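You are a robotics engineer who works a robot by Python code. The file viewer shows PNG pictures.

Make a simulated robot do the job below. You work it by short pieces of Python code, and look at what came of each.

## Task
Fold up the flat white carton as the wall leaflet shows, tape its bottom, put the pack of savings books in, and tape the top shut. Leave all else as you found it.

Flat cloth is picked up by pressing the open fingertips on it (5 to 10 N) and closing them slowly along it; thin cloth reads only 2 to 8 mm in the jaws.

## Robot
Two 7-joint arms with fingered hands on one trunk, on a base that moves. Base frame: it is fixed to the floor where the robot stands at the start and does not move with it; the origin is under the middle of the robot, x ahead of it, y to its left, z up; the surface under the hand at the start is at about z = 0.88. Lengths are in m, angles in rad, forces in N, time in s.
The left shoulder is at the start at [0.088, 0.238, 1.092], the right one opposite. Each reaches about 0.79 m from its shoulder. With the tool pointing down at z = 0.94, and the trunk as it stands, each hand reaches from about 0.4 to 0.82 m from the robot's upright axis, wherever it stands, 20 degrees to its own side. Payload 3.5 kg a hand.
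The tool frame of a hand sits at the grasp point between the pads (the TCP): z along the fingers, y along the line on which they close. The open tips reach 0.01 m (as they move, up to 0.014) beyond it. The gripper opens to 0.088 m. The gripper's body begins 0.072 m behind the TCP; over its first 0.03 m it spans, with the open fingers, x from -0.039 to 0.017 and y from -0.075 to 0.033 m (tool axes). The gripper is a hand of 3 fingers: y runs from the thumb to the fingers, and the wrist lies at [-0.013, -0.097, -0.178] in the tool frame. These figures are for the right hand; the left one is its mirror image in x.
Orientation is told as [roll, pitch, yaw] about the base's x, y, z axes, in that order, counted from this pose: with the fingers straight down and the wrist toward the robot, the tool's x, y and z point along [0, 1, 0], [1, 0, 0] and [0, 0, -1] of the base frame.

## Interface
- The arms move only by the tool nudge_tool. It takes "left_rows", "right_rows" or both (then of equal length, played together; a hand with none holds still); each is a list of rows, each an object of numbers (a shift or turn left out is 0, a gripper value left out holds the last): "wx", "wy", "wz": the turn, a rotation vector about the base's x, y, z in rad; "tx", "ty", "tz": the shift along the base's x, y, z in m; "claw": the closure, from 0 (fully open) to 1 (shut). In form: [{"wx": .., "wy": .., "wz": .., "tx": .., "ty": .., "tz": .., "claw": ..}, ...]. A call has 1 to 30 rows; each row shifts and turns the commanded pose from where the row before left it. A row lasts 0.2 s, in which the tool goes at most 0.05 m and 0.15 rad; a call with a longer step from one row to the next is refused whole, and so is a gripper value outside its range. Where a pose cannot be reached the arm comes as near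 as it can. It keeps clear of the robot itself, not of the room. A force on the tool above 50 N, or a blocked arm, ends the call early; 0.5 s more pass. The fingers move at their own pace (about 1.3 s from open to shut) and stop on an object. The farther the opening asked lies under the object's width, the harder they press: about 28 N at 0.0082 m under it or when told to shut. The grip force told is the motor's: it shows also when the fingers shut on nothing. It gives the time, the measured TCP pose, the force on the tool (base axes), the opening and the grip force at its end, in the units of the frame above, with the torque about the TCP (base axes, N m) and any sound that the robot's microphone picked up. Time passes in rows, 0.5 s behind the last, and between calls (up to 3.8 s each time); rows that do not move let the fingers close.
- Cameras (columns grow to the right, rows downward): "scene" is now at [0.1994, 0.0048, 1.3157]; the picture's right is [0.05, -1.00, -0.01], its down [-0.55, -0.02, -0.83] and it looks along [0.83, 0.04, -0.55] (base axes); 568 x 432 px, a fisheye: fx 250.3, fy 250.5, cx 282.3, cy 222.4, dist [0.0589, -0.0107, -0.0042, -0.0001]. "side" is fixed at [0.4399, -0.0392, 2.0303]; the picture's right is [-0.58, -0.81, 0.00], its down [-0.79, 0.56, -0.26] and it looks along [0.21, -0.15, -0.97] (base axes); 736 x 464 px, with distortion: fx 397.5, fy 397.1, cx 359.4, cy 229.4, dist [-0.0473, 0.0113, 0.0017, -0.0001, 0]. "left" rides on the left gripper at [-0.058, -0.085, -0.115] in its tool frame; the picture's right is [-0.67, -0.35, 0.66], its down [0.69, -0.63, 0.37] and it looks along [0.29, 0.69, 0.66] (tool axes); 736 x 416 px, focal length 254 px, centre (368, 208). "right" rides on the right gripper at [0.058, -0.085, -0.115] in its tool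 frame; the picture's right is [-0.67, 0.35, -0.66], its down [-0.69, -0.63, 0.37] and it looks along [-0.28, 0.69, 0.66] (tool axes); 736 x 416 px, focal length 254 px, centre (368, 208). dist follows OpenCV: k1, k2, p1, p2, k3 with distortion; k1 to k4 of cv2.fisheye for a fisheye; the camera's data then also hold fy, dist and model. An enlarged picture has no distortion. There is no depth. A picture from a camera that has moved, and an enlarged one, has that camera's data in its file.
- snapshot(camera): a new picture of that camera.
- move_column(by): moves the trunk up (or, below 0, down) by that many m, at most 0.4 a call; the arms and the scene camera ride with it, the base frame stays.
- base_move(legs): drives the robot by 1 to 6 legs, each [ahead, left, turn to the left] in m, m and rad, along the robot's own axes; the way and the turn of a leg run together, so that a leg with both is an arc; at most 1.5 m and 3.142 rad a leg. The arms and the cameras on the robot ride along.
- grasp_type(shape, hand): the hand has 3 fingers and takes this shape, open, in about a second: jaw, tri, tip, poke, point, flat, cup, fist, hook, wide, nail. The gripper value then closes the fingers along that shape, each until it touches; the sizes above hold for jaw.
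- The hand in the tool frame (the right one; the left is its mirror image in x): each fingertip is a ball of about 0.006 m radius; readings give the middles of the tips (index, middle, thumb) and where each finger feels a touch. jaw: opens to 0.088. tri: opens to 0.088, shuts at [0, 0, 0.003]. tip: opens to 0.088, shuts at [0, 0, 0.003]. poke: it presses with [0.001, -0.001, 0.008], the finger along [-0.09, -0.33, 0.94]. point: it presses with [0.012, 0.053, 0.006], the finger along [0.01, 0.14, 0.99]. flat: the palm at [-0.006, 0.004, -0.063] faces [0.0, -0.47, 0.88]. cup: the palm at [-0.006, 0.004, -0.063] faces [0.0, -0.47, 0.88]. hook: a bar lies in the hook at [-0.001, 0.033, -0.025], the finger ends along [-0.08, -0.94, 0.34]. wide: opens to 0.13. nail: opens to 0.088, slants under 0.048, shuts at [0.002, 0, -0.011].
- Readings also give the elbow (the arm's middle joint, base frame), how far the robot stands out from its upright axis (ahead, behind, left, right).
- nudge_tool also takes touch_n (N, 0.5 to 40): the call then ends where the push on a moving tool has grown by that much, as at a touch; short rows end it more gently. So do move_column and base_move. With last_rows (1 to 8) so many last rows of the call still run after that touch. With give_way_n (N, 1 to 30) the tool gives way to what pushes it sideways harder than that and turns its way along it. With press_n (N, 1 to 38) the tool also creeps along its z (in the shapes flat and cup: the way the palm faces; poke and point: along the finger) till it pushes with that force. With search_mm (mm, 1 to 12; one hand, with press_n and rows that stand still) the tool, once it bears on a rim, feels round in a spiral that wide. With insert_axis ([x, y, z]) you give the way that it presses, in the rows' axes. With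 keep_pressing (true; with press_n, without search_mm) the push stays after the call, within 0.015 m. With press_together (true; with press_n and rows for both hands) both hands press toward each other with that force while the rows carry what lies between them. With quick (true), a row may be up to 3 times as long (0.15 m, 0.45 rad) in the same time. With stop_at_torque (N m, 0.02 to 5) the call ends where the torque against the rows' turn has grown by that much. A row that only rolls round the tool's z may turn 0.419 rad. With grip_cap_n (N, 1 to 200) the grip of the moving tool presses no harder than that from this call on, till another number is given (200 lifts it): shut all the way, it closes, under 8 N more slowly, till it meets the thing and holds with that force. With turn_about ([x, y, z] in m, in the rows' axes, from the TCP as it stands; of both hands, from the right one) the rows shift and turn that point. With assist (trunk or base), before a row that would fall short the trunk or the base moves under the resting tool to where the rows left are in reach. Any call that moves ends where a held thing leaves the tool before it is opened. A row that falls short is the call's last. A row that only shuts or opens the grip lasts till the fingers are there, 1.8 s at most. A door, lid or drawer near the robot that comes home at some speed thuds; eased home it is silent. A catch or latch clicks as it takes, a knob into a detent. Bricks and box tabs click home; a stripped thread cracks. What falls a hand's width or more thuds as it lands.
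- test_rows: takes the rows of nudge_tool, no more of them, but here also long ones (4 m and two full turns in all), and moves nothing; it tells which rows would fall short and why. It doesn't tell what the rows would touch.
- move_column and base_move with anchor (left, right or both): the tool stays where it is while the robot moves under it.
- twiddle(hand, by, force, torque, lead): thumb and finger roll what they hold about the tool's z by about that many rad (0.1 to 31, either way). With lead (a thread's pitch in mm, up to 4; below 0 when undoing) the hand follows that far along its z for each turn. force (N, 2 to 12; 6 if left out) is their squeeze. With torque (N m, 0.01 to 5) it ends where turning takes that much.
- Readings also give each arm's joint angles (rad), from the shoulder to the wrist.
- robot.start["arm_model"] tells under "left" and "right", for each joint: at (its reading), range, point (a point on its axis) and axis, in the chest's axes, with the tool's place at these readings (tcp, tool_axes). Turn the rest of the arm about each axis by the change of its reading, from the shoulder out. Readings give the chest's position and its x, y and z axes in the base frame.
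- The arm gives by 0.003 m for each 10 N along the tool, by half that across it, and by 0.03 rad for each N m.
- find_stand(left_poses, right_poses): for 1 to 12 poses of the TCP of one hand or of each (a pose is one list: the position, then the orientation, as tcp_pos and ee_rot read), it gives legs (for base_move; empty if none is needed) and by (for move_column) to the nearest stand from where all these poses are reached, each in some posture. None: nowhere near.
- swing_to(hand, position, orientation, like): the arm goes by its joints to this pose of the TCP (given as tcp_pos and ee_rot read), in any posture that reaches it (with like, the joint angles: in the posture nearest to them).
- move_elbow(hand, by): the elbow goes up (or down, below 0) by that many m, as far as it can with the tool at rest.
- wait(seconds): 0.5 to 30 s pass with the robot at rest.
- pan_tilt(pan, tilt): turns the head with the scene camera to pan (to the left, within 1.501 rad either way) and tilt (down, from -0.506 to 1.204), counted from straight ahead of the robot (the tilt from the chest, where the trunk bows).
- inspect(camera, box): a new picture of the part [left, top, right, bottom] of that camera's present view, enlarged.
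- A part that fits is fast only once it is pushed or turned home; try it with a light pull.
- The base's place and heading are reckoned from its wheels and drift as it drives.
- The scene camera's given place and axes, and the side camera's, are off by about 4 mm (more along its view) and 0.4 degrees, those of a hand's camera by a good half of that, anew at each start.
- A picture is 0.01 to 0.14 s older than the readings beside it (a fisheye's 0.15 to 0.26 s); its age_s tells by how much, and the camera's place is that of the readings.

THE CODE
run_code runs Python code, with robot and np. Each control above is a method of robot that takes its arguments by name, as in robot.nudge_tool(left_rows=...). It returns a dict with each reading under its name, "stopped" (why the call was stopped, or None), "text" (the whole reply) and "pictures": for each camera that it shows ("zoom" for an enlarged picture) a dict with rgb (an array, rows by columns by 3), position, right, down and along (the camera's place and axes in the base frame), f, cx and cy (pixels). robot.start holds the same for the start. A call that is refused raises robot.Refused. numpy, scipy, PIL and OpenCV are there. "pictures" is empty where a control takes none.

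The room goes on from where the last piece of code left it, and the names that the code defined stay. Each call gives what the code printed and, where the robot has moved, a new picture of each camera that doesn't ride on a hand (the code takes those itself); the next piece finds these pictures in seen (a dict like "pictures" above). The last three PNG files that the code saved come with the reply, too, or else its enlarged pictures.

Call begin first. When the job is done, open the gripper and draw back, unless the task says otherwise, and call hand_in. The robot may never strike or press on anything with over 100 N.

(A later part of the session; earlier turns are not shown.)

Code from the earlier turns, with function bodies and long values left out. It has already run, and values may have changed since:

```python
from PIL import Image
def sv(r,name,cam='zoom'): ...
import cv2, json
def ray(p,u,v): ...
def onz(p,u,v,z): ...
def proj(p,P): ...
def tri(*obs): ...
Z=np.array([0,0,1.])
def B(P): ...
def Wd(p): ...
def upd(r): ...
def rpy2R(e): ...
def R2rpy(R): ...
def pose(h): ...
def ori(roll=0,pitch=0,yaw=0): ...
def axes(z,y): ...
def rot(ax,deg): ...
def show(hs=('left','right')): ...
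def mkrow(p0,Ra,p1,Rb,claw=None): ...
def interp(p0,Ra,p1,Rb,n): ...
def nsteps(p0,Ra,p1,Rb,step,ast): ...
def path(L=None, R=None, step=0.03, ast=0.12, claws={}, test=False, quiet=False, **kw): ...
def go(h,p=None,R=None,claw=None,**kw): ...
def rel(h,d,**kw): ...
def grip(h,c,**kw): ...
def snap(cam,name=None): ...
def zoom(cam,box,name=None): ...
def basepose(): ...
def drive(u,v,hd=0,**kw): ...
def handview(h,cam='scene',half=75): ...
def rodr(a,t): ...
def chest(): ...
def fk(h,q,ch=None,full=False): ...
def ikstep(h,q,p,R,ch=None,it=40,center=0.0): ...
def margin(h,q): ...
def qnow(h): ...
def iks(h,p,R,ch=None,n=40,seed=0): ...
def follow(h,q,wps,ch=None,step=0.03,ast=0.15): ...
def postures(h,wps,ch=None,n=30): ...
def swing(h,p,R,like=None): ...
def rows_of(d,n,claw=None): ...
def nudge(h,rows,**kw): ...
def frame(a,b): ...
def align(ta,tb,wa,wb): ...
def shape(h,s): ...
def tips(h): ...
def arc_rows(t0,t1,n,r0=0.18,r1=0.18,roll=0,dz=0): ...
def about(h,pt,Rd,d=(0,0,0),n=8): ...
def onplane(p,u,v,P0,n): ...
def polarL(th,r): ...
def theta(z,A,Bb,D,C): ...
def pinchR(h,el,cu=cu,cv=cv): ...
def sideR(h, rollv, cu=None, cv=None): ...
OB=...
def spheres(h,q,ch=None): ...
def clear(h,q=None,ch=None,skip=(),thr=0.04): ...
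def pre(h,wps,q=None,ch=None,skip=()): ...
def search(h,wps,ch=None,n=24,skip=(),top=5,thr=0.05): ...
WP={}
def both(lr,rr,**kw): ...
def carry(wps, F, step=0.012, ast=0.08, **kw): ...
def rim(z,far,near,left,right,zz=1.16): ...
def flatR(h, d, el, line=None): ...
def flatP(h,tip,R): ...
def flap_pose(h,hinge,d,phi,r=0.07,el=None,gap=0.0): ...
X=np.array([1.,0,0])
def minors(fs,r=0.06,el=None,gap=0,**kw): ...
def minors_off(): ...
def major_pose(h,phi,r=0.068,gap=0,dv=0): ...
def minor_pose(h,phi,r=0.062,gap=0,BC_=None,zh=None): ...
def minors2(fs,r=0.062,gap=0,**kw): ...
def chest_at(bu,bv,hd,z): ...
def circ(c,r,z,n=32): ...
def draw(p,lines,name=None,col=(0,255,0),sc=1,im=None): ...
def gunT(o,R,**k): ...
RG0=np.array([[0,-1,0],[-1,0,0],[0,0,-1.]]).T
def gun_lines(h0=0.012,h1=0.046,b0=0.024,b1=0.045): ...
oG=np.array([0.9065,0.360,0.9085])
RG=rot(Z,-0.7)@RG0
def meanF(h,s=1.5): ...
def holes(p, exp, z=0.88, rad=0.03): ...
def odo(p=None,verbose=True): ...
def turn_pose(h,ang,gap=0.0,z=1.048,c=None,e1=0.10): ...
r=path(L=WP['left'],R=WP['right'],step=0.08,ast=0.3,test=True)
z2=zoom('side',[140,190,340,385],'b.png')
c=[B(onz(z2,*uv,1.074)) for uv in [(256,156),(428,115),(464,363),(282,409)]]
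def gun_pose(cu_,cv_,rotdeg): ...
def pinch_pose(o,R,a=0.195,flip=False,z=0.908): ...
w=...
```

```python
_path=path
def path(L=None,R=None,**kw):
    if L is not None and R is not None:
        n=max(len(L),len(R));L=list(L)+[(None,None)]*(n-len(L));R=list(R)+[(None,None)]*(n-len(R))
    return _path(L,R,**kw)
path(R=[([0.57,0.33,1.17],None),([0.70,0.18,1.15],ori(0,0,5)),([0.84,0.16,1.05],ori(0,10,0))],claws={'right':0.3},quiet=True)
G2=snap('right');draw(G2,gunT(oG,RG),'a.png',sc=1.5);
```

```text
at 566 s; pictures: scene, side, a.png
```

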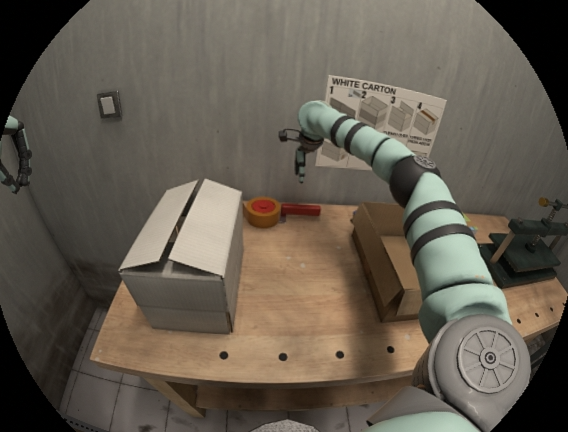

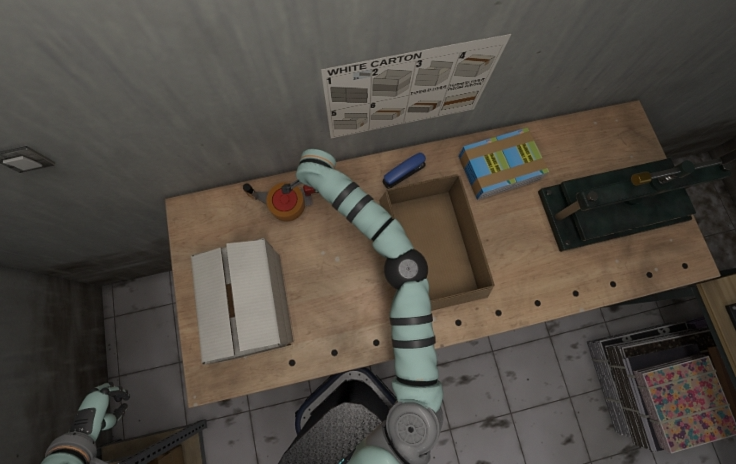

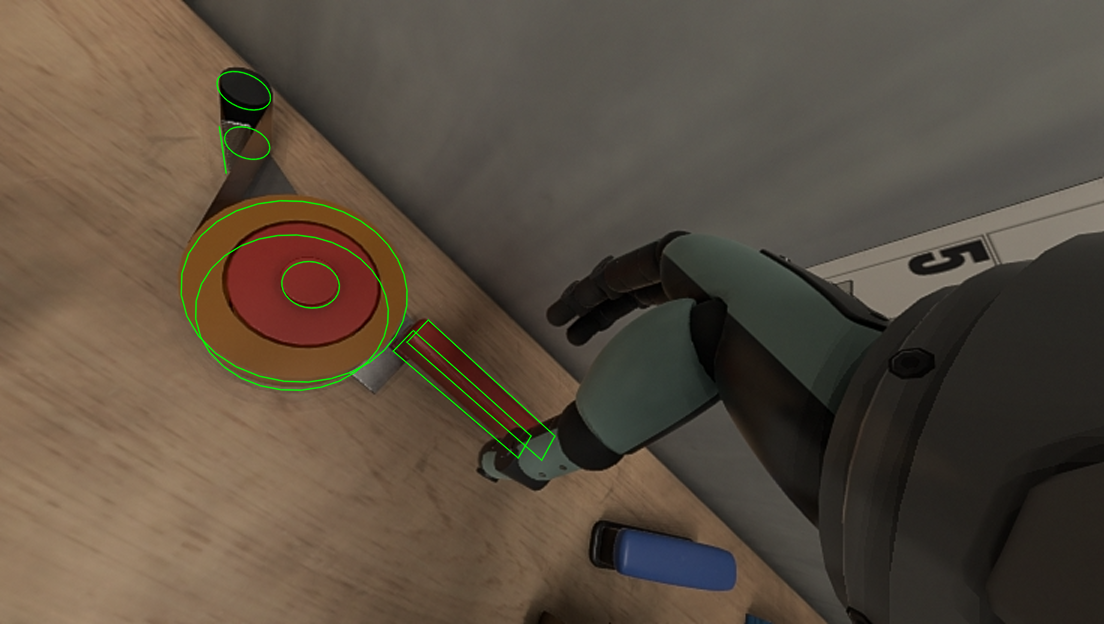

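```python
p,R=pinch_pose(oG+[0.0,0.002,0],RG,0.2,z=0.911)
path(R=[(p+[0,0,0.06],R)],quiet=True);path(R=[(p,R)],step=0.008,touch_n=4,quiet=True)
grip('right',1.0)
w=[(p+[0,0,0.003],R)]+[pinch_pose(*gun_pose(*x),a=0.2,z=0.914) for x in [(0.825,0.23,-18),(0.80,0.20,-38),(0.77,0.175,-55)]]
path(R=w,step=0.008,ast=0.05,touch_n=8)
G5=snap('right','a.png')
z2=zoom('side',[230,160,410,300],'b.png')
```

```text
right p [0.87   0.1636 0.9098] rpy [ 0.   0.2 -0.4] F [-0.6 -0.2 -0.3] M [-0.03 -0.   -0.02] w 0.0124 g 27.8 elb [0.53 0.01 1.15]
  >> left_mean force: [0.14, 0.06, -0.11] | right_mean force: [0.18, 0.19, -0.16] | right_touch: [[0.0037, 0.0083, 0.0026], [-0.0098, 0.0082, 0.0025], [0.0003, -0.0138, 0.0018]] | right joints allow a turn about the tool's z of: [0.698, -0.698] | stops so far: 1, the hardest at 53 N
right p [0.7068 0.0987 0.9156] rpy [ -0.1  -0.1 -55.5] F [-0.2  0.2 -2.7] M [-0.07 -0.03  0.03] w 0.0113 g 27.7 elb [ 0.51 -0.06  1.2 ]
  >> right_touch: [[0.0054, 0.0078, 0.0033], [-0.0077, 0.0082, 0.0035], [0.0007, -0.0137, 0.0023]] | right joints allow a turn about the tool's z of: [0.175, -1.571] | stops so far: 1, the hardest at 53 N
at 581 s; pictures: scene, side, a.png, b.png
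```

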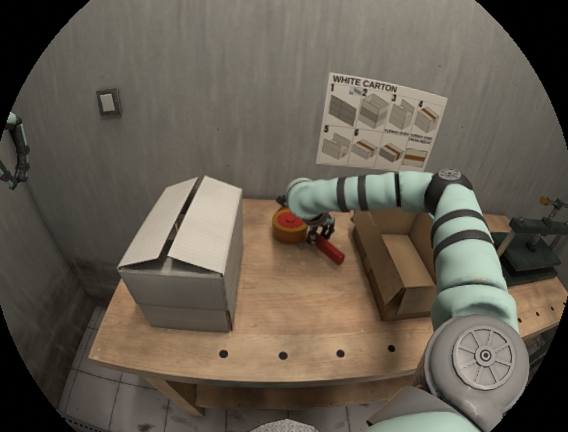

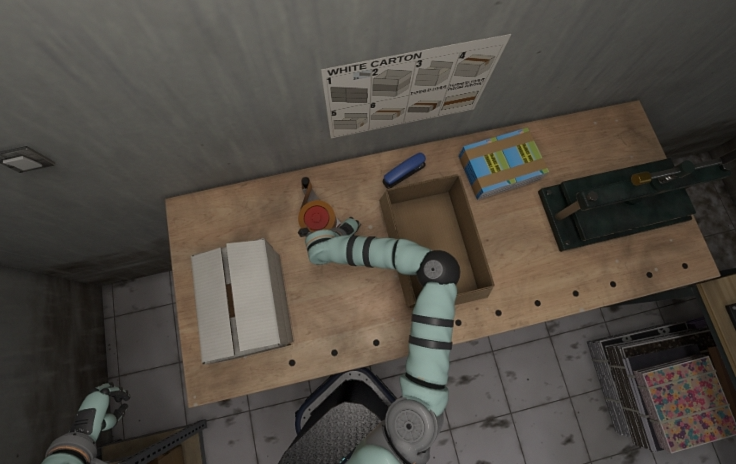

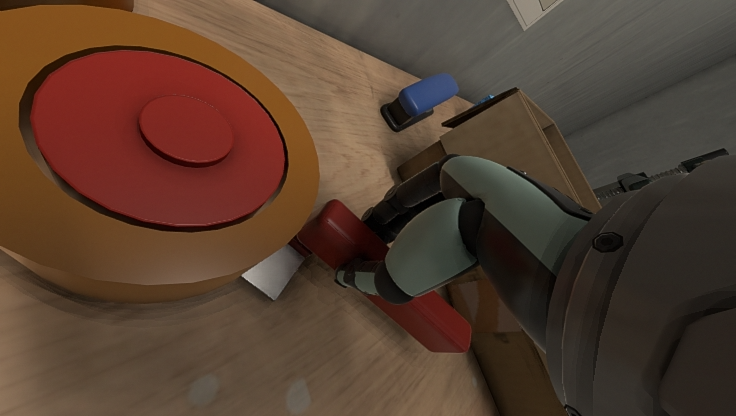

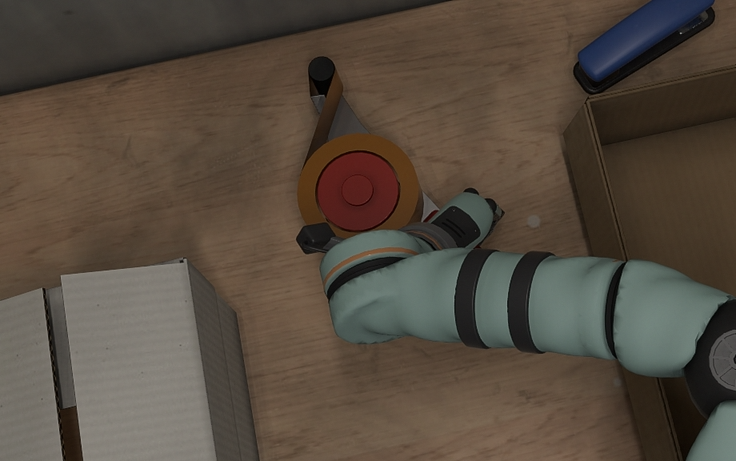

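```python
w=[pinch_pose(*gun_pose(*x),a=0.2,z=0.914) for x in [(0.70,0.175,-60),(0.67,0.175,-62)]]
pre('right',w,skip=('gun',))
path(R=w,step=0.008,ast=0.05,touch_n=8)
r=upd(robot.base_move(legs=[[0,0,float(-basepose()[2])]],anchor='right'));print(r['stopped'],basepose());show()
upd(robot.pan_tilt(pan=-0.2,tilt=0.65))
w=[pinch_pose(*gun_pose(*x),a=0.2,z=0.914) for x in [(0.64,0.165,-78),(0.61,0.16,-90)]]
pre('right',w,skip=('gun',));path(R=w,test=True);
```

```text
right err 0.033 margin 0.04 q [ 2.17  1.16 -2.53  1.95  1.95 -1.42  2.96] {}
right p [0.6379 0.1046 0.9136] rpy [ -0.3   0.2 -59.1] F [ 0.7 -0.8 -2.7] M [-0.06  0.01 -0.07] w 0.0114 g 27.8 elb [0.49 0.01 1.32]
  >> right_touch: [[0.0058, 0.0084, 0.0032], [-0.0082, 0.0073, 0.0038], [0.002, -0.0147, 0.0017]] | right hand out of reach, approached as far as the arm can: row 10 (row 10: joint 3, 7 at its end (1 is at the shoulder); short by 0.008 m and 0.017 rad) | right joints allow a turn about the tool's z of: [0.0, -1.571] | stops so far: 1, the hardest at 53 N
None (np.float64(0.051834386317665807), np.float64(0.22535659829494892), np.float64(0.002953752446729796))
left p [0.5221 0.3655 1.2688] rpy [  0.2   0.1 -29.6] F [ 0.3 -0.6  0. ] M [0.01 0.   0.03] w 0.0045 g 0.0 elb [0.33 0.64 1.29]
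right p [0.6396 0.1152 0.9124] rpy [ -0.2   0.1 -58.4] F [ 0.3 -0.6 -1.8] M [-0.03 -0.03  0.04] w 0.0108 g 28.2 elb [0.41 0.01 1.26]
  >> right_touch: [[0.0041, 0.0083, 0.0031], [-0.0109, 0.0076, 0.0031], [-0.0017, -0.0141, 0.0017]] | stops so far: 1, the hardest at 53 N
right err 0.014 margin 0.04 q [ 2.35  0.15 -2.53  1.54  2.76 -1.31  2.96] {'white': (0.034, 0)}
right hand would fall short: row 5 (row 5: the arm would meet the robot's body; short by 0.016 m and 0.087 rad; another posture of the arm reaches the last pose; with assist the robot looks for a place from which the rows are in reach)
right fingertips at the last pose, as now bent (base frame): [[0.525, -0.085, 0.912], [0.512, -0.08, 0.912], [0.531, -0.058, 0.913]]
at 591 s; pictures: scene, side
```

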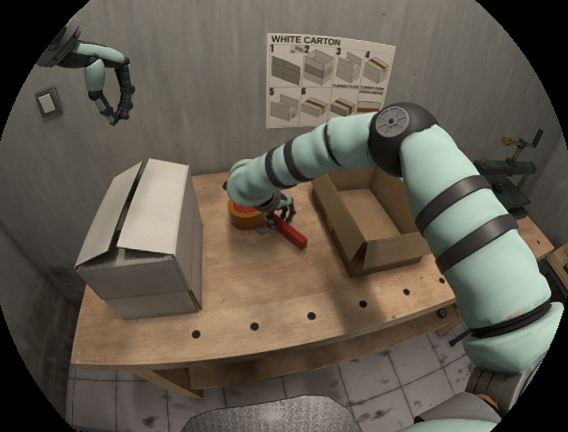

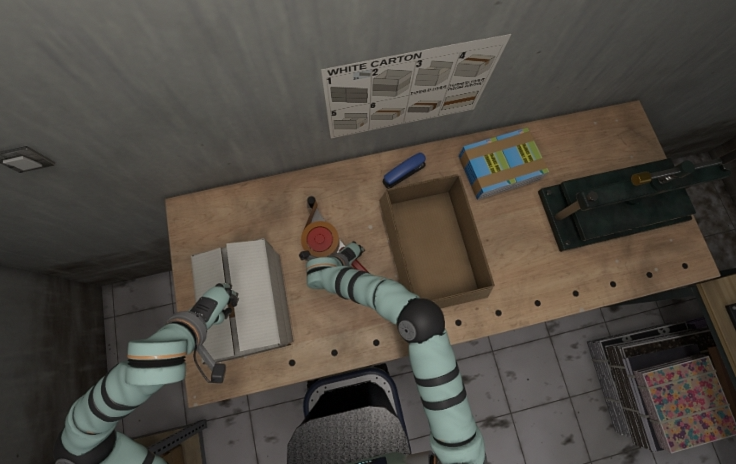

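```python
r=nudge('right',rows_of([0,0,-0.002],1));grip('right',0.3)
p=pose('right')[0]
path(R=[(p+[0,0,0.10],None),([0.58,0.12,1.04],ori(0,0,0)),([0.52,0.10,1.06],ori(0,0,80))],quiet=True)
drive(-0.03,0.26,0.0);odo();show()
z2=zoom('side',[270,180,400,310],'b.png')
```

```text
right p [0.641  0.114  0.9107] rpy [ -0.1   0.1 -58.4] F [-0.1  1.1 -1.7] M [ 0.02 -0.    0.01] w 0.0108 g 28.7 elb [0.41 0.01 1.25]
  >> right_touch: [[0.0042, 0.0082, 0.0025], [-0.0106, 0.0083, 0.0027], [-0.0002, -0.0134, 0.0015]] | right joints allow a turn about the tool's z of: [0.698, -1.571] | stops so far: 1, the hardest at 53 N
right p [0.6397 0.1142 0.9128] rpy [ -0.2   0.1 -58.4] F [0.1 0.1 0.1] M [ 0.01 -0.02  0.  ] w 0.0644 g 0.0 elb [0.41 0.01 1.25]
  >> left_mean force: [-0.08, -0.22, 0.02] | right_mean force: [-0.2, -0.07, -0.65] | right joints allow a turn about the tool's z of: [0.698, -1.571] | stops so far: 1, the hardest at 53 N
base [-0.0348  0.2605  0.008 ] None
{0: [0.0047, 0.0058], 1: [0.0072, 0.0053], 2: [0.0089, 0.0057], 3: [0.0114, 0.0068], 4: [0.0147, 0.0078], 5: [0.0165, 0.0098], 6: [0.0183, 0.0119], 7: [0.0207, 0.0136], 8: [0.0211, 0.0159], 9: [0.0073, -0.0173]}
left p [0.4389 0.3984 1.2699] rpy [  0.1   0.1 -29.5] F [ 0.   0.  -0.3] M [ 0.02  0.07 -0.01] w 0.0045 g 0.0 elb [0.25 0.67 1.29]
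right p [0.4361 0.1323 1.0592] rpy [ 0.3 -0.2 80.2] F [ 0.2 -0.7  0.3] M [ 0.01 -0.02  0.02] w 0.0644 g 0.1 elb [ 0.24 -0.18  1.26]
  >> stops so far: 1, the hardest at 53 N
at 602 s; pictures: scene, side, b.png
```

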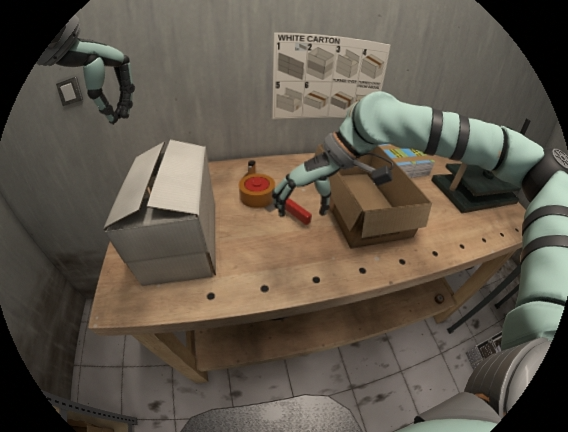

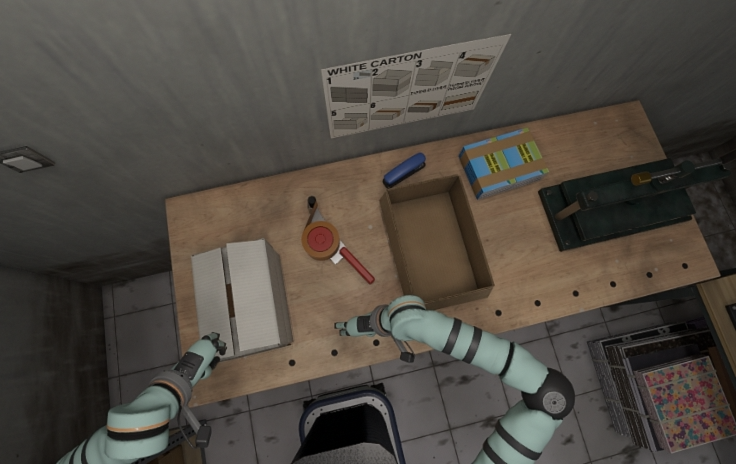

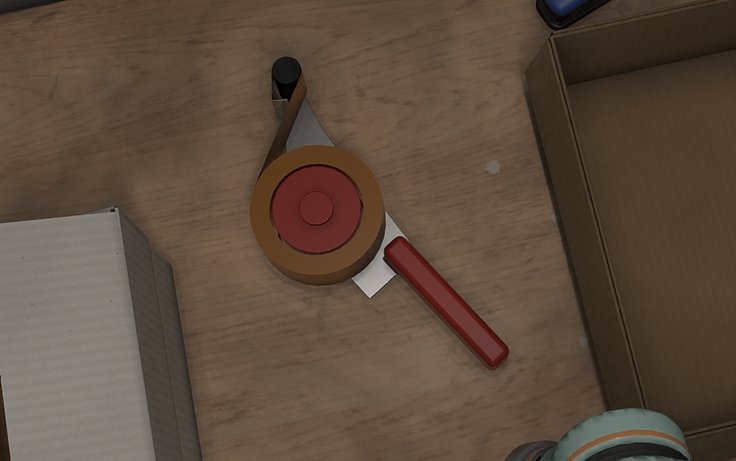

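```python
def gun_from(p,roller,hub,off=(0,0,0)):
    r_=B(onz(p,*roller,0.934));h_=B(onz(p,*hub,0.9385));d=h_-r_
    ang=np.degrees(np.arctan2(d[1],d[0]));d0=RG0@[0.105,0.06,0];a0=np.degrees(np.arctan2(d0[1],d0[0]))
    rd=(ang-a0+180)%360-180;o,R=gun_pose(h_[0],h_[1],rd);print('gun hub',h_[:2],'rot %.1f'%rd,'len %.4f'%np.linalg.norm(d[:2]));return o+off,R,rd
o1,R1,rd=gun_from(z2,(286,71),(316,208),(0.004,0.002,0))
path(R=[([0.50,0.10,1.04],ori(0,0,10))],quiet=True)
pr=snap('right');print('hand cam');odo(pr);draw(pr,gunT(o1,R1),'a.png',sc=1.5);
p,R=pinch_pose(o1,R1,0.235,True,0.912);R=rot(Z,-12)@R
w=[(p+[0,0,0.08],R),(p,R)]+[pinch_pose(*gun_pose(*x),a=0.235,flip=True,z=0.914) for x in [(0.66,0.17,-80),(0.60,0.17,-90),(0.45,0.17,-90)]]
for k in (2,4,5): pre('right',w[:k],skip=('gun',))
```

```text
gun hub [0.7047 0.1789] rot -59.9 len 0.1207
hand cam
{}
right err 0.036 margin 0.06 q [ 1.49  0.56 -1.31  0.47  2.79 -1.84 -1.15] {'brown': (0.016, 6)}
right err 0.036 margin 0.06 q [ 1.23  0.96 -1.1   1.6   2.2  -1.22 -0.5 ] {'brown': (0.016, 6)}
right err 0.036 margin 0.06 q [ 1.09  1.23 -1.12  2.25  1.87 -1.   -0.13] {'brown': (0.016, 6)}
at 604 s; pictures: scene, side, a.png
```

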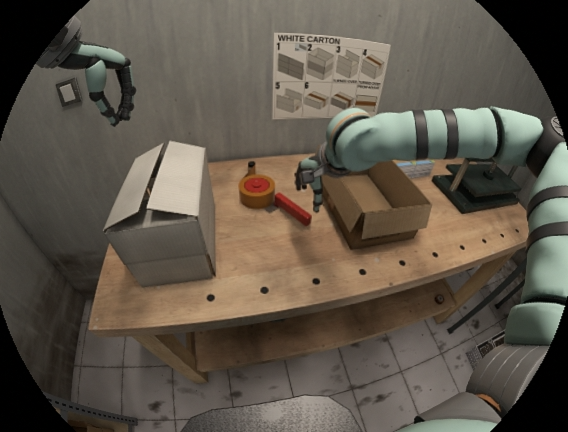

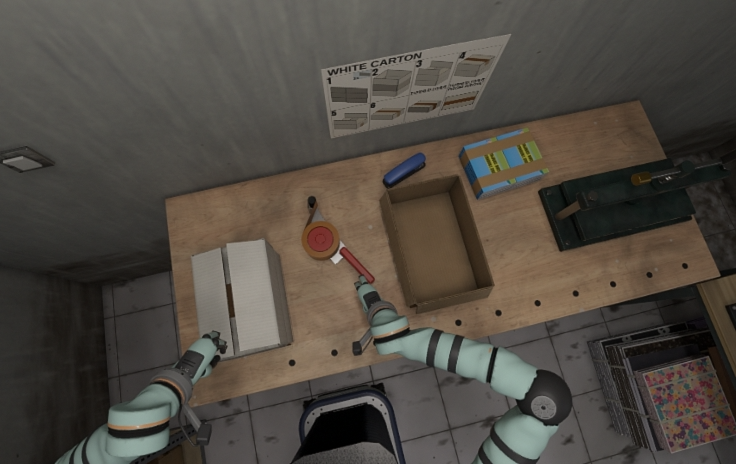

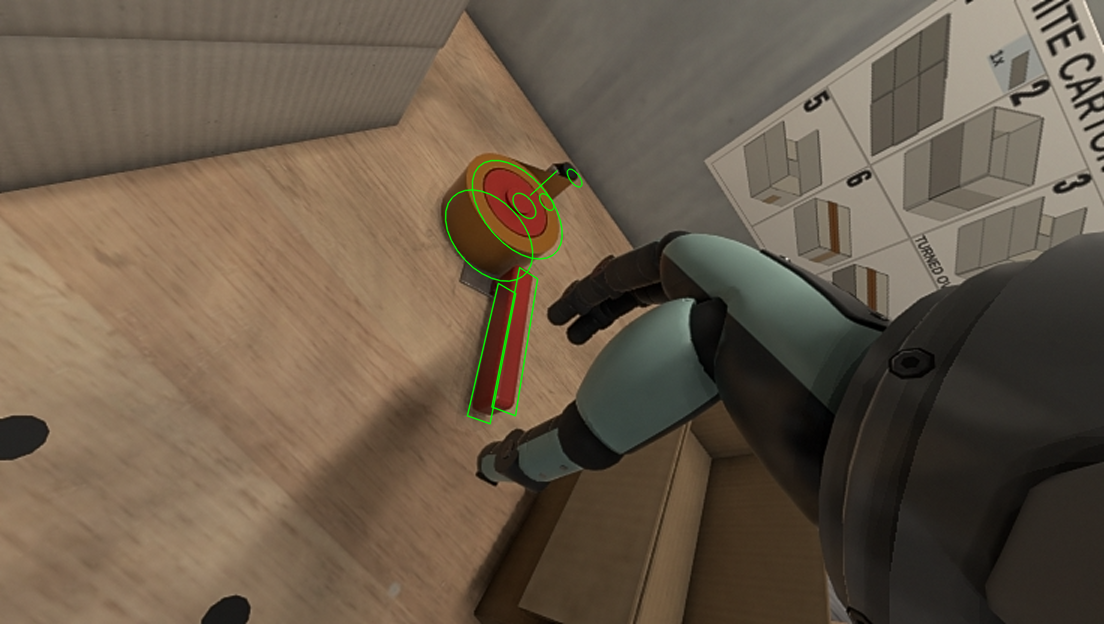

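```python
o1=o1+[0,0.004,0];hub=o1+R1@[0.105,0.06,0]
s=o1+R1@[0.272,0.002,0];s[2]=0.912;print(s)
grip('right',0.97)
Rh=ori(-8,0,15)
w=[(s+[0,0,0.09],Rh),(s,Rh)]
for a_ in np.linspace(-6,-36,6):
    q=hub+rot(Z,a_)@(s-hub);q[2]=0.912;w.append((q,Rh))
pre('right',w,skip=('gun',))
path(R=w[:1],quiet=True);path(R=w[1:],step=0.008,touch_n=5)
path(R=[(pose('right')[0]+[0,-0.012,0],None),(pose('right')[0]+[-0.06,-0.03,0.12],None)],quiet=True)
z2=zoom('side',[270,180,400,310],'b.png')
```

```text
[0.5932 0.0511 0.912 ]
right p [0.4997 0.0998 1.0402] rpy [-0.3  0.1 10.4] F [-0.3  0.7  0. ] M [-0.    0.01 -0.01] w 0.0014 g 0.0 elb [ 0.25 -0.16  1.31]
  >> left_mean force: [-0.16, -0.01, -0.01] | right_mean force: [-0.11, -0.02, -0.01] | right joints allow a turn about the tool's z of: [1.745, -1.92] | stops so far: 1, the hardest at 53 N
right err 0.000 margin 0.62 q [ 1.67  0.89 -1.7   1.75  1.22 -1.13  1.55] {'brown': (0.032, 1)}
right p [0.5365 0.1453 0.9148] rpy [-7.9 -0.1 14.8] F [ 0.1  0.6 -0.3] M [-0.03 -0.    0.  ] w 0.0014 g 0.0 elb [ 0.32 -0.09  1.24]
  >> right_touch: [[0.013, 0.017, -0.0146], -, -] | right joints allow a turn about the tool's z of: [1.745, -0.524] | stops so far: 1, the hardest at 53 N
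at 619 s; pictures: scene, side, b.png
```

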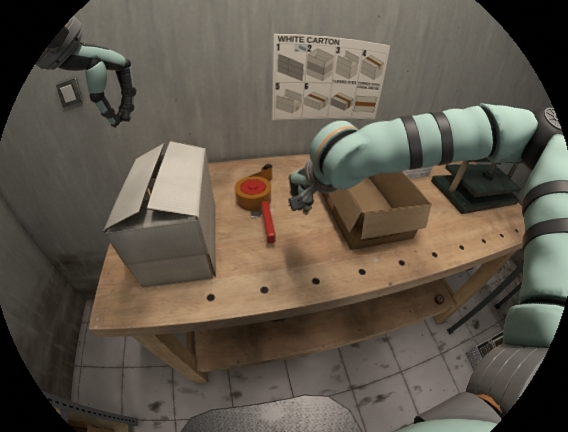

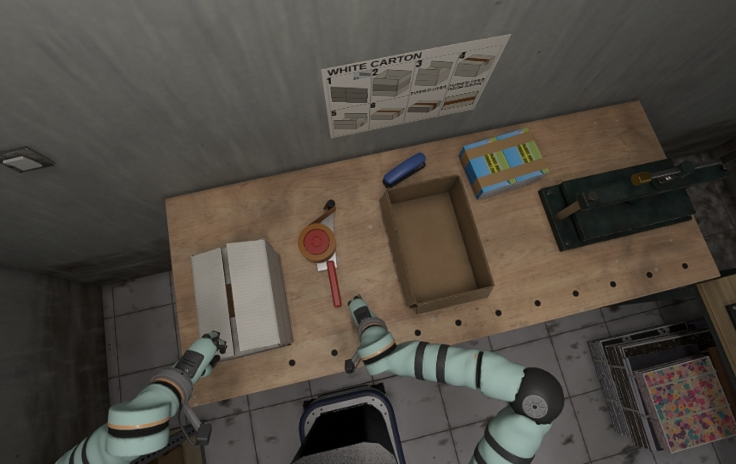

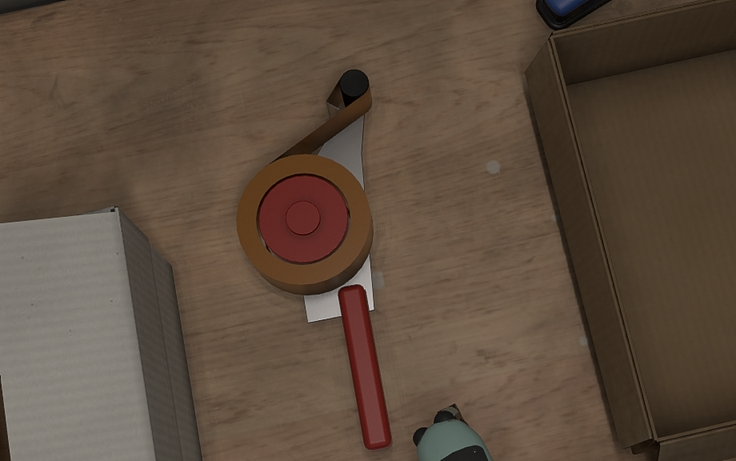

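```python
o1,R1,rd=gun_from(z2,(354,83),(302,217),(0.004,0.006,0))
p,R=pinch_pose(o1,R1,0.22,True,0.912)
w=[(p+[-0.02,0,0.10],R),(p,R),pinch_pose(*gun_pose(0.56,0.20,-90),a=0.22,flip=True,z=0.914)]
pre('right',w,skip=('gun',))
path(R=w[:1],claws={'right':0.3},quiet=True);path(R=w[1:2],step=0.008,touch_n=4,quiet=True);grip('right',1.0)
path(R=[(p+[0,0,0.002],R)]+w[2:],step=0.008,touch_n=8)
r=upd(robot.base_move(legs=[[-0.11,0,0]]));show(['right']);print(basepose())
z2=zoom('side',[270,270,400,400],'b.png')
z1=zoom('scene',[200,180,360,330],'a.png')
```

```text
gun hub [0.7    0.1913] rot -92.3 len 0.1208
right err 0.000 margin 0.34 q [ 1.2   0.93 -1.08  1.71  2.08 -1.2  -0.36] {}
right p [0.59   0.1764 0.9117] rpy [-0.1 -0.2 87.3] F [2.4 0.5 0.1] M [ 0.06  0.03 -0.04] w 0.0137 g 28.0 elb [ 0.34 -0.04  1.13]
  >> left_mean force: [0.06, 0.02, -0.11] | right_mean force: [0.05, 0.04, -0.08] | right_touch: [[0.0057, 0.0098, 0.003], [-0.0086, 0.0098, 0.003], [0.0013, -0.0115, 0.0022]] | right joints allow a turn about the tool's z of: [0.873, -0.175] | stops so far: 1, the hardest at 53 N
right p [0.445  0.173  0.9159] rpy [ 0.   0.1 90. ] F [-0.4  0.6 -1.7] M [-0.04  0.02 -0.11] w 0.0129 g 27.7 elb [ 0.29 -0.15  1.15]
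  >> right_touch: [[0.0055, 0.0097, 0.0025], [-0.0098, 0.0089, 0.0029], [0.0002, -0.0118, 0.0022]] | right joints allow a turn about the tool's z of: [2.269, -1.396] | stops so far: 1, the hardest at 53 N
right p [0.3357 0.1723 0.9128] rpy [ 0.1  0.1 90.5] F [-0.6 -0.5 -1.2] M [-0.01 -0.02 -0.01] w 0.0131 g 28.3 elb [ 0.18 -0.15  1.15]
  >> right_touch: [[0.0054, 0.0086, 0.0031], [-0.0114, 0.0101, 0.0024], [-0.0012, -0.0129, 0.0023]] | stops so far: 1, the hardest at 53 N
(np.float64(-0.13947120391945558), np.float64(0.25834479533611204), np.float64(0.004953752446729798))
at 638 s; pictures: scene, side, b.png, a.png
```

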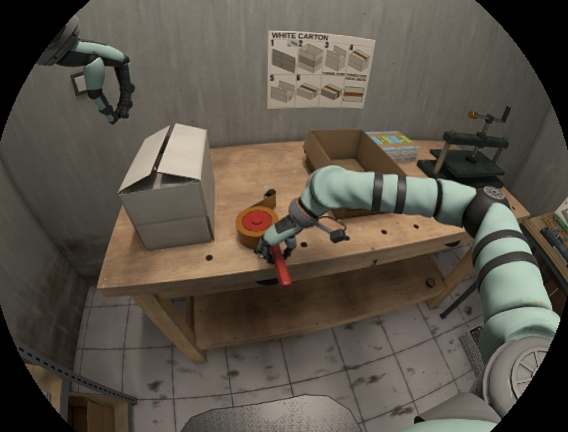

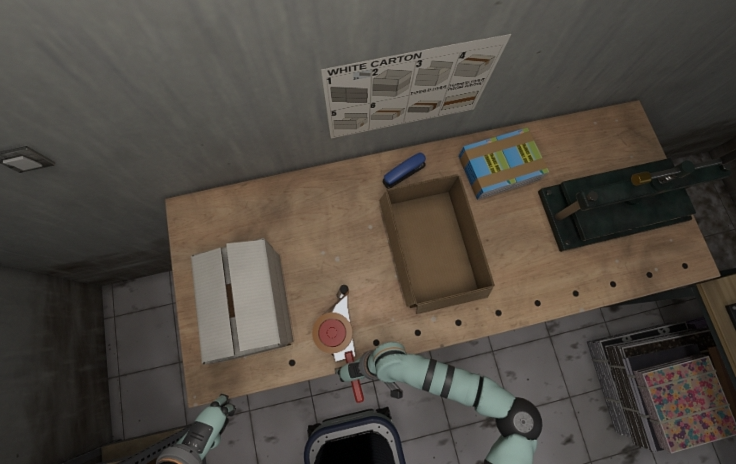

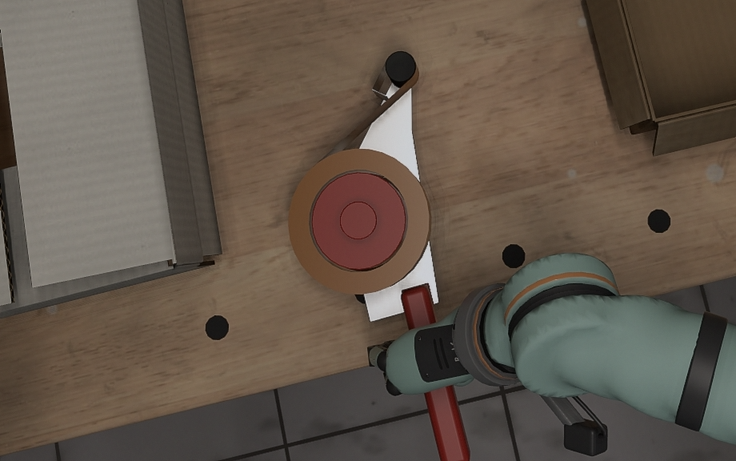

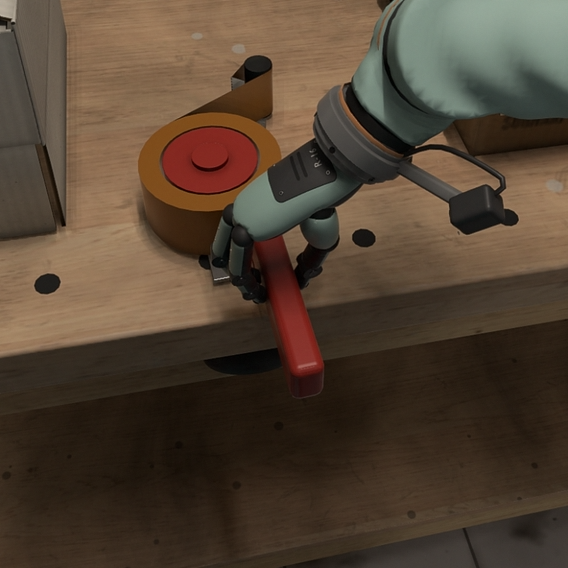

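```python
print('edge',B(onz(z2,300,383,0.88)),B(onz(z2,700,284,0.88)),'plate',B(onz(z2,371,321,0.883)))
o1,R1,rd=gun_from(z2,(400,67),(358,220))
r=nudge('right',rows_of([-0.027,0,-0.001],6))
r=grip('right',0.55)
r=grip('right',0.25)
z2=zoom('side',[270,270,400,400],'b.png')
z1=zoom('scene',[200,180,360,330],'a.png')
pr=snap('right','c.png')
```

```text
edge [0.3372 0.2742 0.88  ] [ 0.3372 -0.0483  0.88  ] plate [0.3695 0.2106 0.883 ]
gun hub [0.4455 0.2008] rot -88.2 len 0.1200
right p [0.3079 0.1735 0.9128] rpy [-0.   0.2 90.6] F [-0.3 -0.4 -0.5] M [-0.    0.03  0.08] w 0.013 g 28.1 elb [ 0.17 -0.16  1.15]
  >> right_touch: [[0.0029, 0.0091, 0.003], [-0.0117, 0.0103, 0.0027], [-0.0016, -0.0128, 0.0017]] | right joints allow a turn about the tool's z of: [2.094, -1.571] | stops so far: 1, the hardest at 53 N
right p [0.3075 0.1722 0.9131] rpy [ 0.1  0.1 90.5] F [-0.2 -0.1  1. ] M [-0.    0.01 -0.04] w 0.0392 g 0.0 elb [ 0.17 -0.16  1.15]
  >> left_mean force: [-0.07, -0.19, 0.16] | right_mean force: [-0.02, 0.24, -0.46] | right joints allow a turn about the tool's z of: [2.094, -1.571] | stops so far: 1, the hardest at 53 N
right p [0.3075 0.1722 0.913 ] rpy [ 0.1  0.1 90.5] F [0.1 0.7 0.1] M [-0.    0.03  0.02] w 0.0678 g 0.0 elb [ 0.17 -0.16  1.15]
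  >> left_mean force: [-0.17, -0.18, 0.09] | right_mean force: [0.38, 0.28, 0.07] | right joints allow a turn about the tool's z of: [2.094, -1.571] | stops so far: 1, the hardest at 53 N
at 642 s; pictures: scene, side, b.png, a.png, c.png
```

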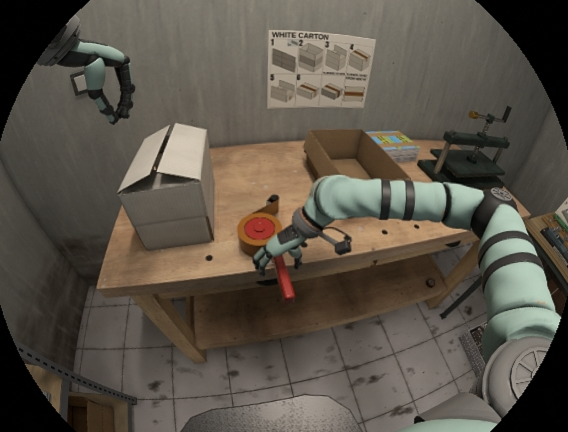

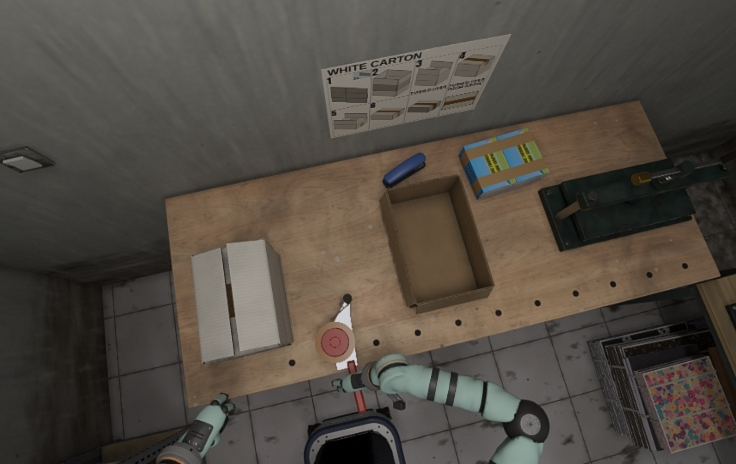

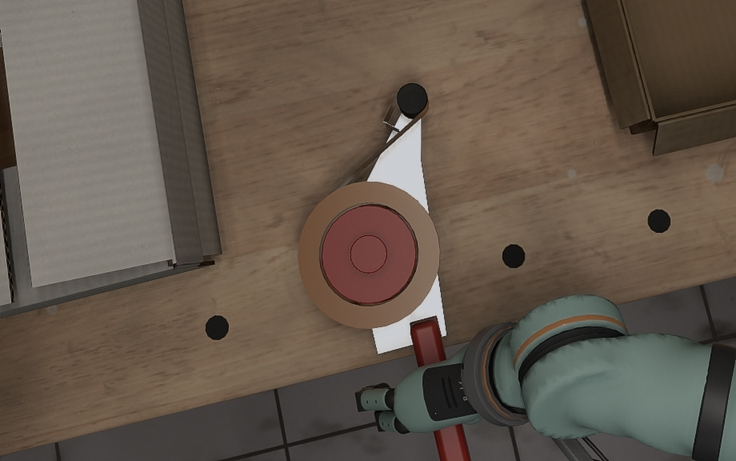

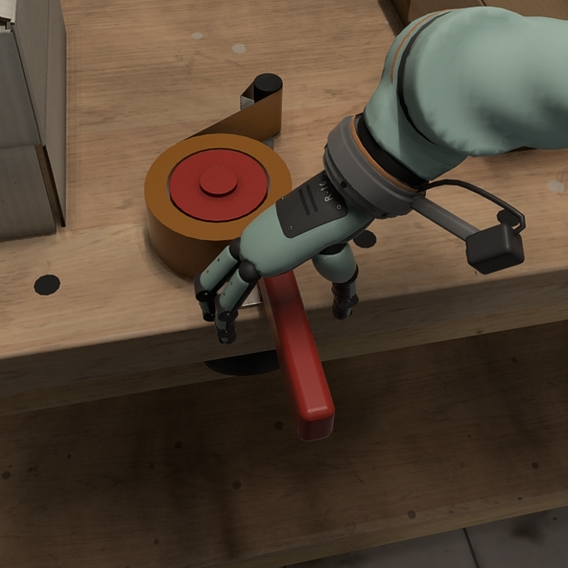

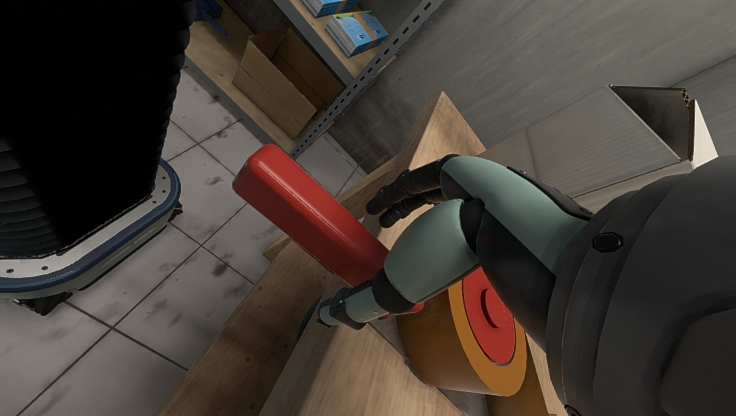

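```python
grip('right',0.0)
r=nudge('right',rows_of([0.007,0,0],2))
r=nudge('right',rows_of([0,0,-0.06],20),touch_n=2)
z1=zoom('scene',[210,200,350,330],'a.png')
```

```text
right p [0.3075 0.1722 0.9131] rpy [ 0.1  0.1 90.5] F [-0.5 -0.2 -0.5] M [0.   0.02 0.  ] w 0.0812 g 0.0 elb [ 0.17 -0.16  1.15]
  >> left_mean force: [0.01, 0.15, 0.15] | right_mean force: [-0.01, -0.01, 0.14] | right joints allow a turn about the tool's z of: [2.094, -1.571] | stops so far: 1, the hardest at 53 N
right p [0.3156 0.173  0.9139] rpy [ 0.2  0.1 90.5] F [0.1 0.5 0.5] M [0.02 0.02 0.02] w 0.0812 g 0.1 elb [ 0.18 -0.16  1.15]
  >> right joints allow a turn about the tool's z of: [2.094, -1.571] | stops so far: 1, the hardest at 53 N
right p [0.3159 0.1733 0.861 ] rpy [ 0.1  0.2 90.5] F [-0.3  0.9  0.1] M [-0.04 -0.01  0.03] w 0.0812 g 0.0 elb [ 0.17 -0.16  1.12]
  >> right joints allow a turn about the tool's z of: [2.094, -4.014] | stops so far: 1, the hardest at 53 N | stopped in row 19 (right hand): the force on the tool changed by as much as was asked; the commanded pose now lies on the row's line, as far along as the tool got
at 652 s; pictures: scene, side, a.png
```

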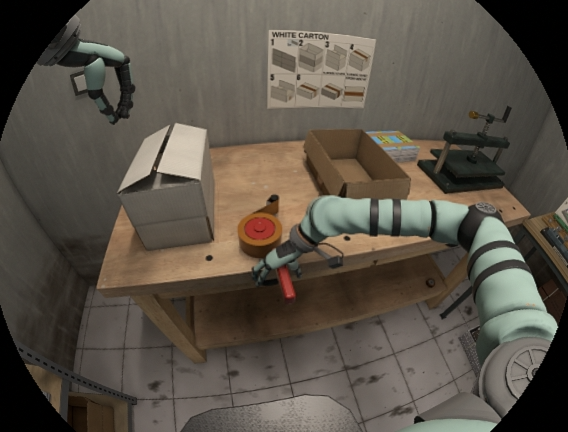

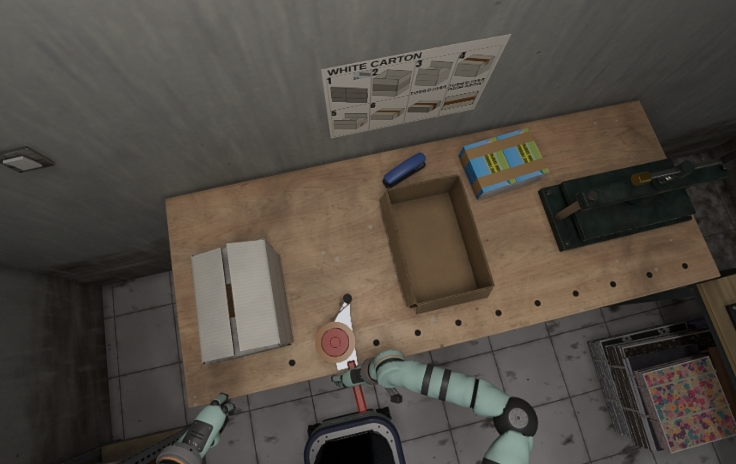

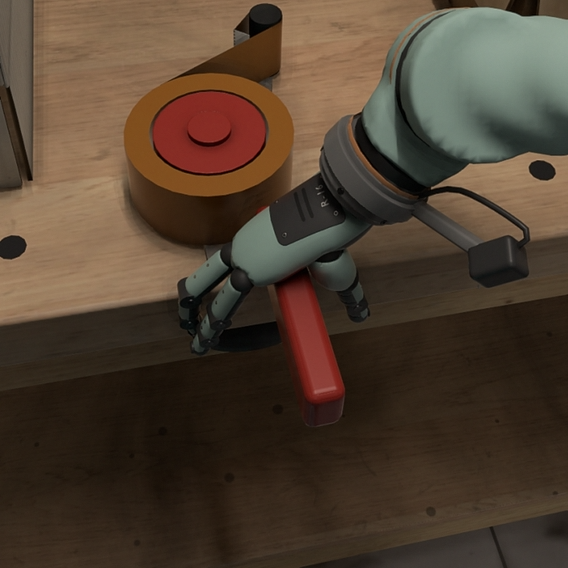

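```python
r=grip('right',1.0);print(r['right_fingertips'])
r=upd(robot.wait(seconds=1));show(['right']);print(r['right_fingertips'])
z1=zoom('scene',[210,200,350,330],'a.png')
pr=snap('right','b.png')
```

```text
right p [0.315  0.1747 0.8611] rpy [ 0.1 -0.1 90.6] F [-0.5  2.4  3.4] M [0.16 0.03 0.08] w 0.0015 g 28.2 elb [ 0.17 -0.15  1.12]
  >> left_mean force: [-0.05, -0.01, 0.04] | right_mean force: [0.24, 0.68, 0.64] | right_touch: [[0.0063, 0.0041, -0.0321], -, [0.0072, -0.0152, -0.0672]] | right joints allow a turn about the tool's z of: [2.094, -4.014] | stops so far: 1, the hardest at 53 N
[[0.0032, -0.0093, -0.0018], [-0.0084, -0.0075, -0.002], [-0.0018, -0.0142, 0.0013]]
right p [0.3149 0.1741 0.8606] rpy [ 0.1 -0.3 90.5] F [0.1 1.9 3.7] M [0.13 0.07 0.  ] w 0.0001 g 28.3 elb [ 0.17 -0.15  1.12]
  >> left_mean force: [0.22, -0.17, -0.13] | right_mean force: [0.94, 1.25, 2.77] | right_touch: [[0.006, 0.0045, -0.0317], -, [0.009, -0.0146, -0.0682]] | stops so far: 1, the hardest at 53 N
[[0.0041, -0.0087, -0.0011], [-0.0076, -0.0092, -0.001], [0.0, -0.0136, 0.0009]]
at 659 s; pictures: scene, side, a.png, b.png
```

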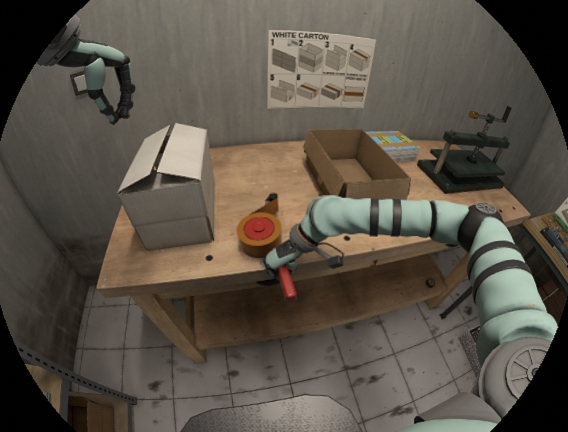

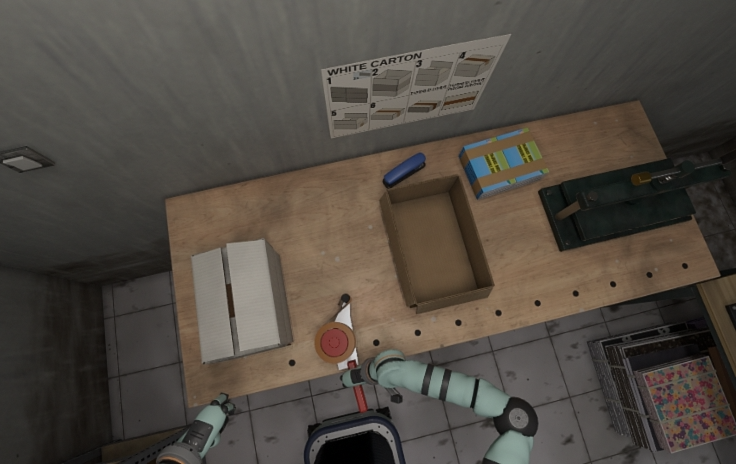

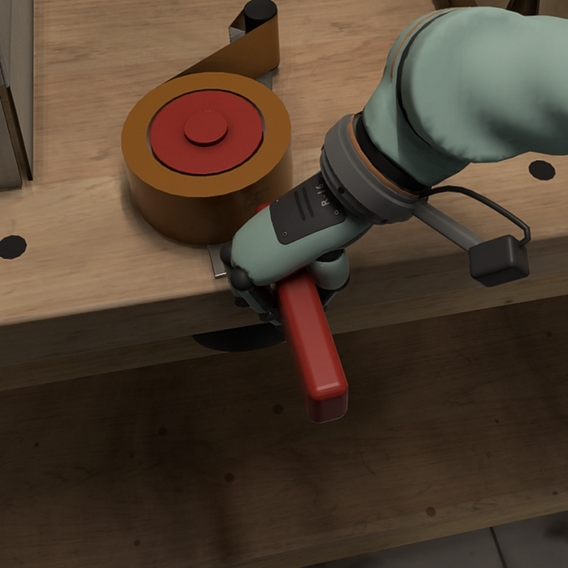

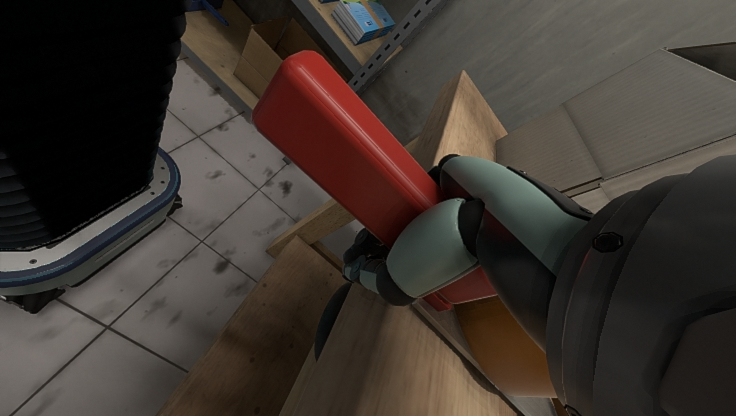

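```python
grip('right',0.0)
go('left',[0.36,0.36,1.26],ori(0,0,-90),quiet=True)
upd(robot.pan_tilt(pan=0.25,tilt=0.0))
ims=[]
for sh in ('cup','hook','flat','fist'):
    row=[]
    r=upd(robot.grasp_type(shape=sh,hand='left'));upd(robot.wait(seconds=0.5))
    for c in (0,0.35,0.7,1.0):
        r=upd(robot.nudge_tool(left_rows=[dict(claw=c)]))
        print(sh,c,r['left_fingertips'],r['left_width'],r['left_grip_force'])
        row.append(cv2.resize(handview('left',half=55)['rgb'],(300,300)))
    ims.append(np.hstack(row))
Image.fromarray(np.vstack(ims)).save('a.png')
```

```text
right p [0.3153 0.1733 0.8617] rpy [ 0.   0.  90.5] F [-0.6 -1.5 -0.5] M [ 0.06 -0.03  0.01] w 0.0819 g 0.1 elb [ 0.17 -0.15  1.12]
  >> left_mean force: [0.17, -0.02, -0.12] | right_mean force: [0.33, 0.23, 1.15] | right_touch: [-, -, [0.0092, -0.0148, -0.0651]] | right joints allow a turn about the tool's z of: [2.094, -4.014] | stops so far: 1, the hardest at 53 N
cup 0 [[-0.0159, 0.0818, -0.0237], [0.0082, 0.09, -0.0169], [-0.0447, 0.0341, -0.0292]] 0.0601 0.0
cup 0.35 [[-0.0149, 0.0737, -0.0135], [0.0083, 0.0799, -0.0057], [-0.0439, 0.034, -0.0297]] 0.0433 0.1
cup 0.7 [[-0.0131, 0.0616, -0.0053], [0.0078, 0.0701, -0.0004], [-0.0449, 0.0334, -0.0285]] 0.0179 0.1
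cup 1.0 [[-0.0087, 0.0288, 0.0021], [0.0076, 0.0368, 0.0085], [-0.0449, 0.0334, -0.0285]] 0.0 0.0
hook 0 [[-0.0068, 0.0277, -0.0141], [0.0095, 0.0314, -0.0089], [-0.0418, 0.0414, -0.0347]] 0.0401 0.0
hook 0.35 [[-0.006, 0.0126, -0.0226], [0.0091, 0.0145, -0.0192], [-0.0418, 0.0414, -0.0347]] 0.026 0.1
hook 0.7 [[-0.0062, 0.0061, -0.034], [0.009, 0.0069, -0.0319], [-0.038, 0.0426, -0.0363]] 0.0119 0.1
hook 1.0 [[-0.0058, 0.0014, -0.0472], [0.0081, 0.0012, -0.0457], [-0.0384, 0.0423, -0.0354]] 0.0 27.9
flat 0 [[-0.0107, 0.0799, -0.0205], [0.0093, 0.0886, -0.0153], [-0.0339, 0.0477, -0.0398]] 0.0805 0.1
flat 0.35 [[-0.0107, 0.0799, -0.0205], [0.0093, 0.0886, -0.0153], [-0.0339, 0.0477, -0.0398]] 0.0805 0.0
flat 0.7 [[-0.0107, 0.0799, -0.0205], [0.0093, 0.0886, -0.0153], [-0.0339, 0.0477, -0.0398]] 0.0805 0.1
flat 1.0 [[-0.0107, 0.0799, -0.0205], [0.0093, 0.0886, -0.0153], [-0.0339, 0.0477, -0.0398]] 0.0805 0.1
fist 0 [[-0.005, -0.0053, -0.0473], [0.0076, -0.006, -0.0484], [-0.0174, 0.0153, -0.0161]] 0.0 0.1
fist 0.35 [[-0.005, -0.0053, -0.0473], [0.0076, -0.006, -0.0484], [-0.0168, 0.0141, -0.0154]] 0.0 0.0
fist 0.7 [[-0.005, -0.0053, -0.0473], [0.0076, -0.006, -0.0484], [-0.0168, 0.0141, -0.0154]] 0.0 0.0
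fist 1.0 [[-0.005, -0.0053, -0.0473], [0.0076, -0.006, -0.0484], [-0.0168, 0.0141, -0.0154]] 0.0 0.2
at 714 s; pictures: scene, side, a.png
```

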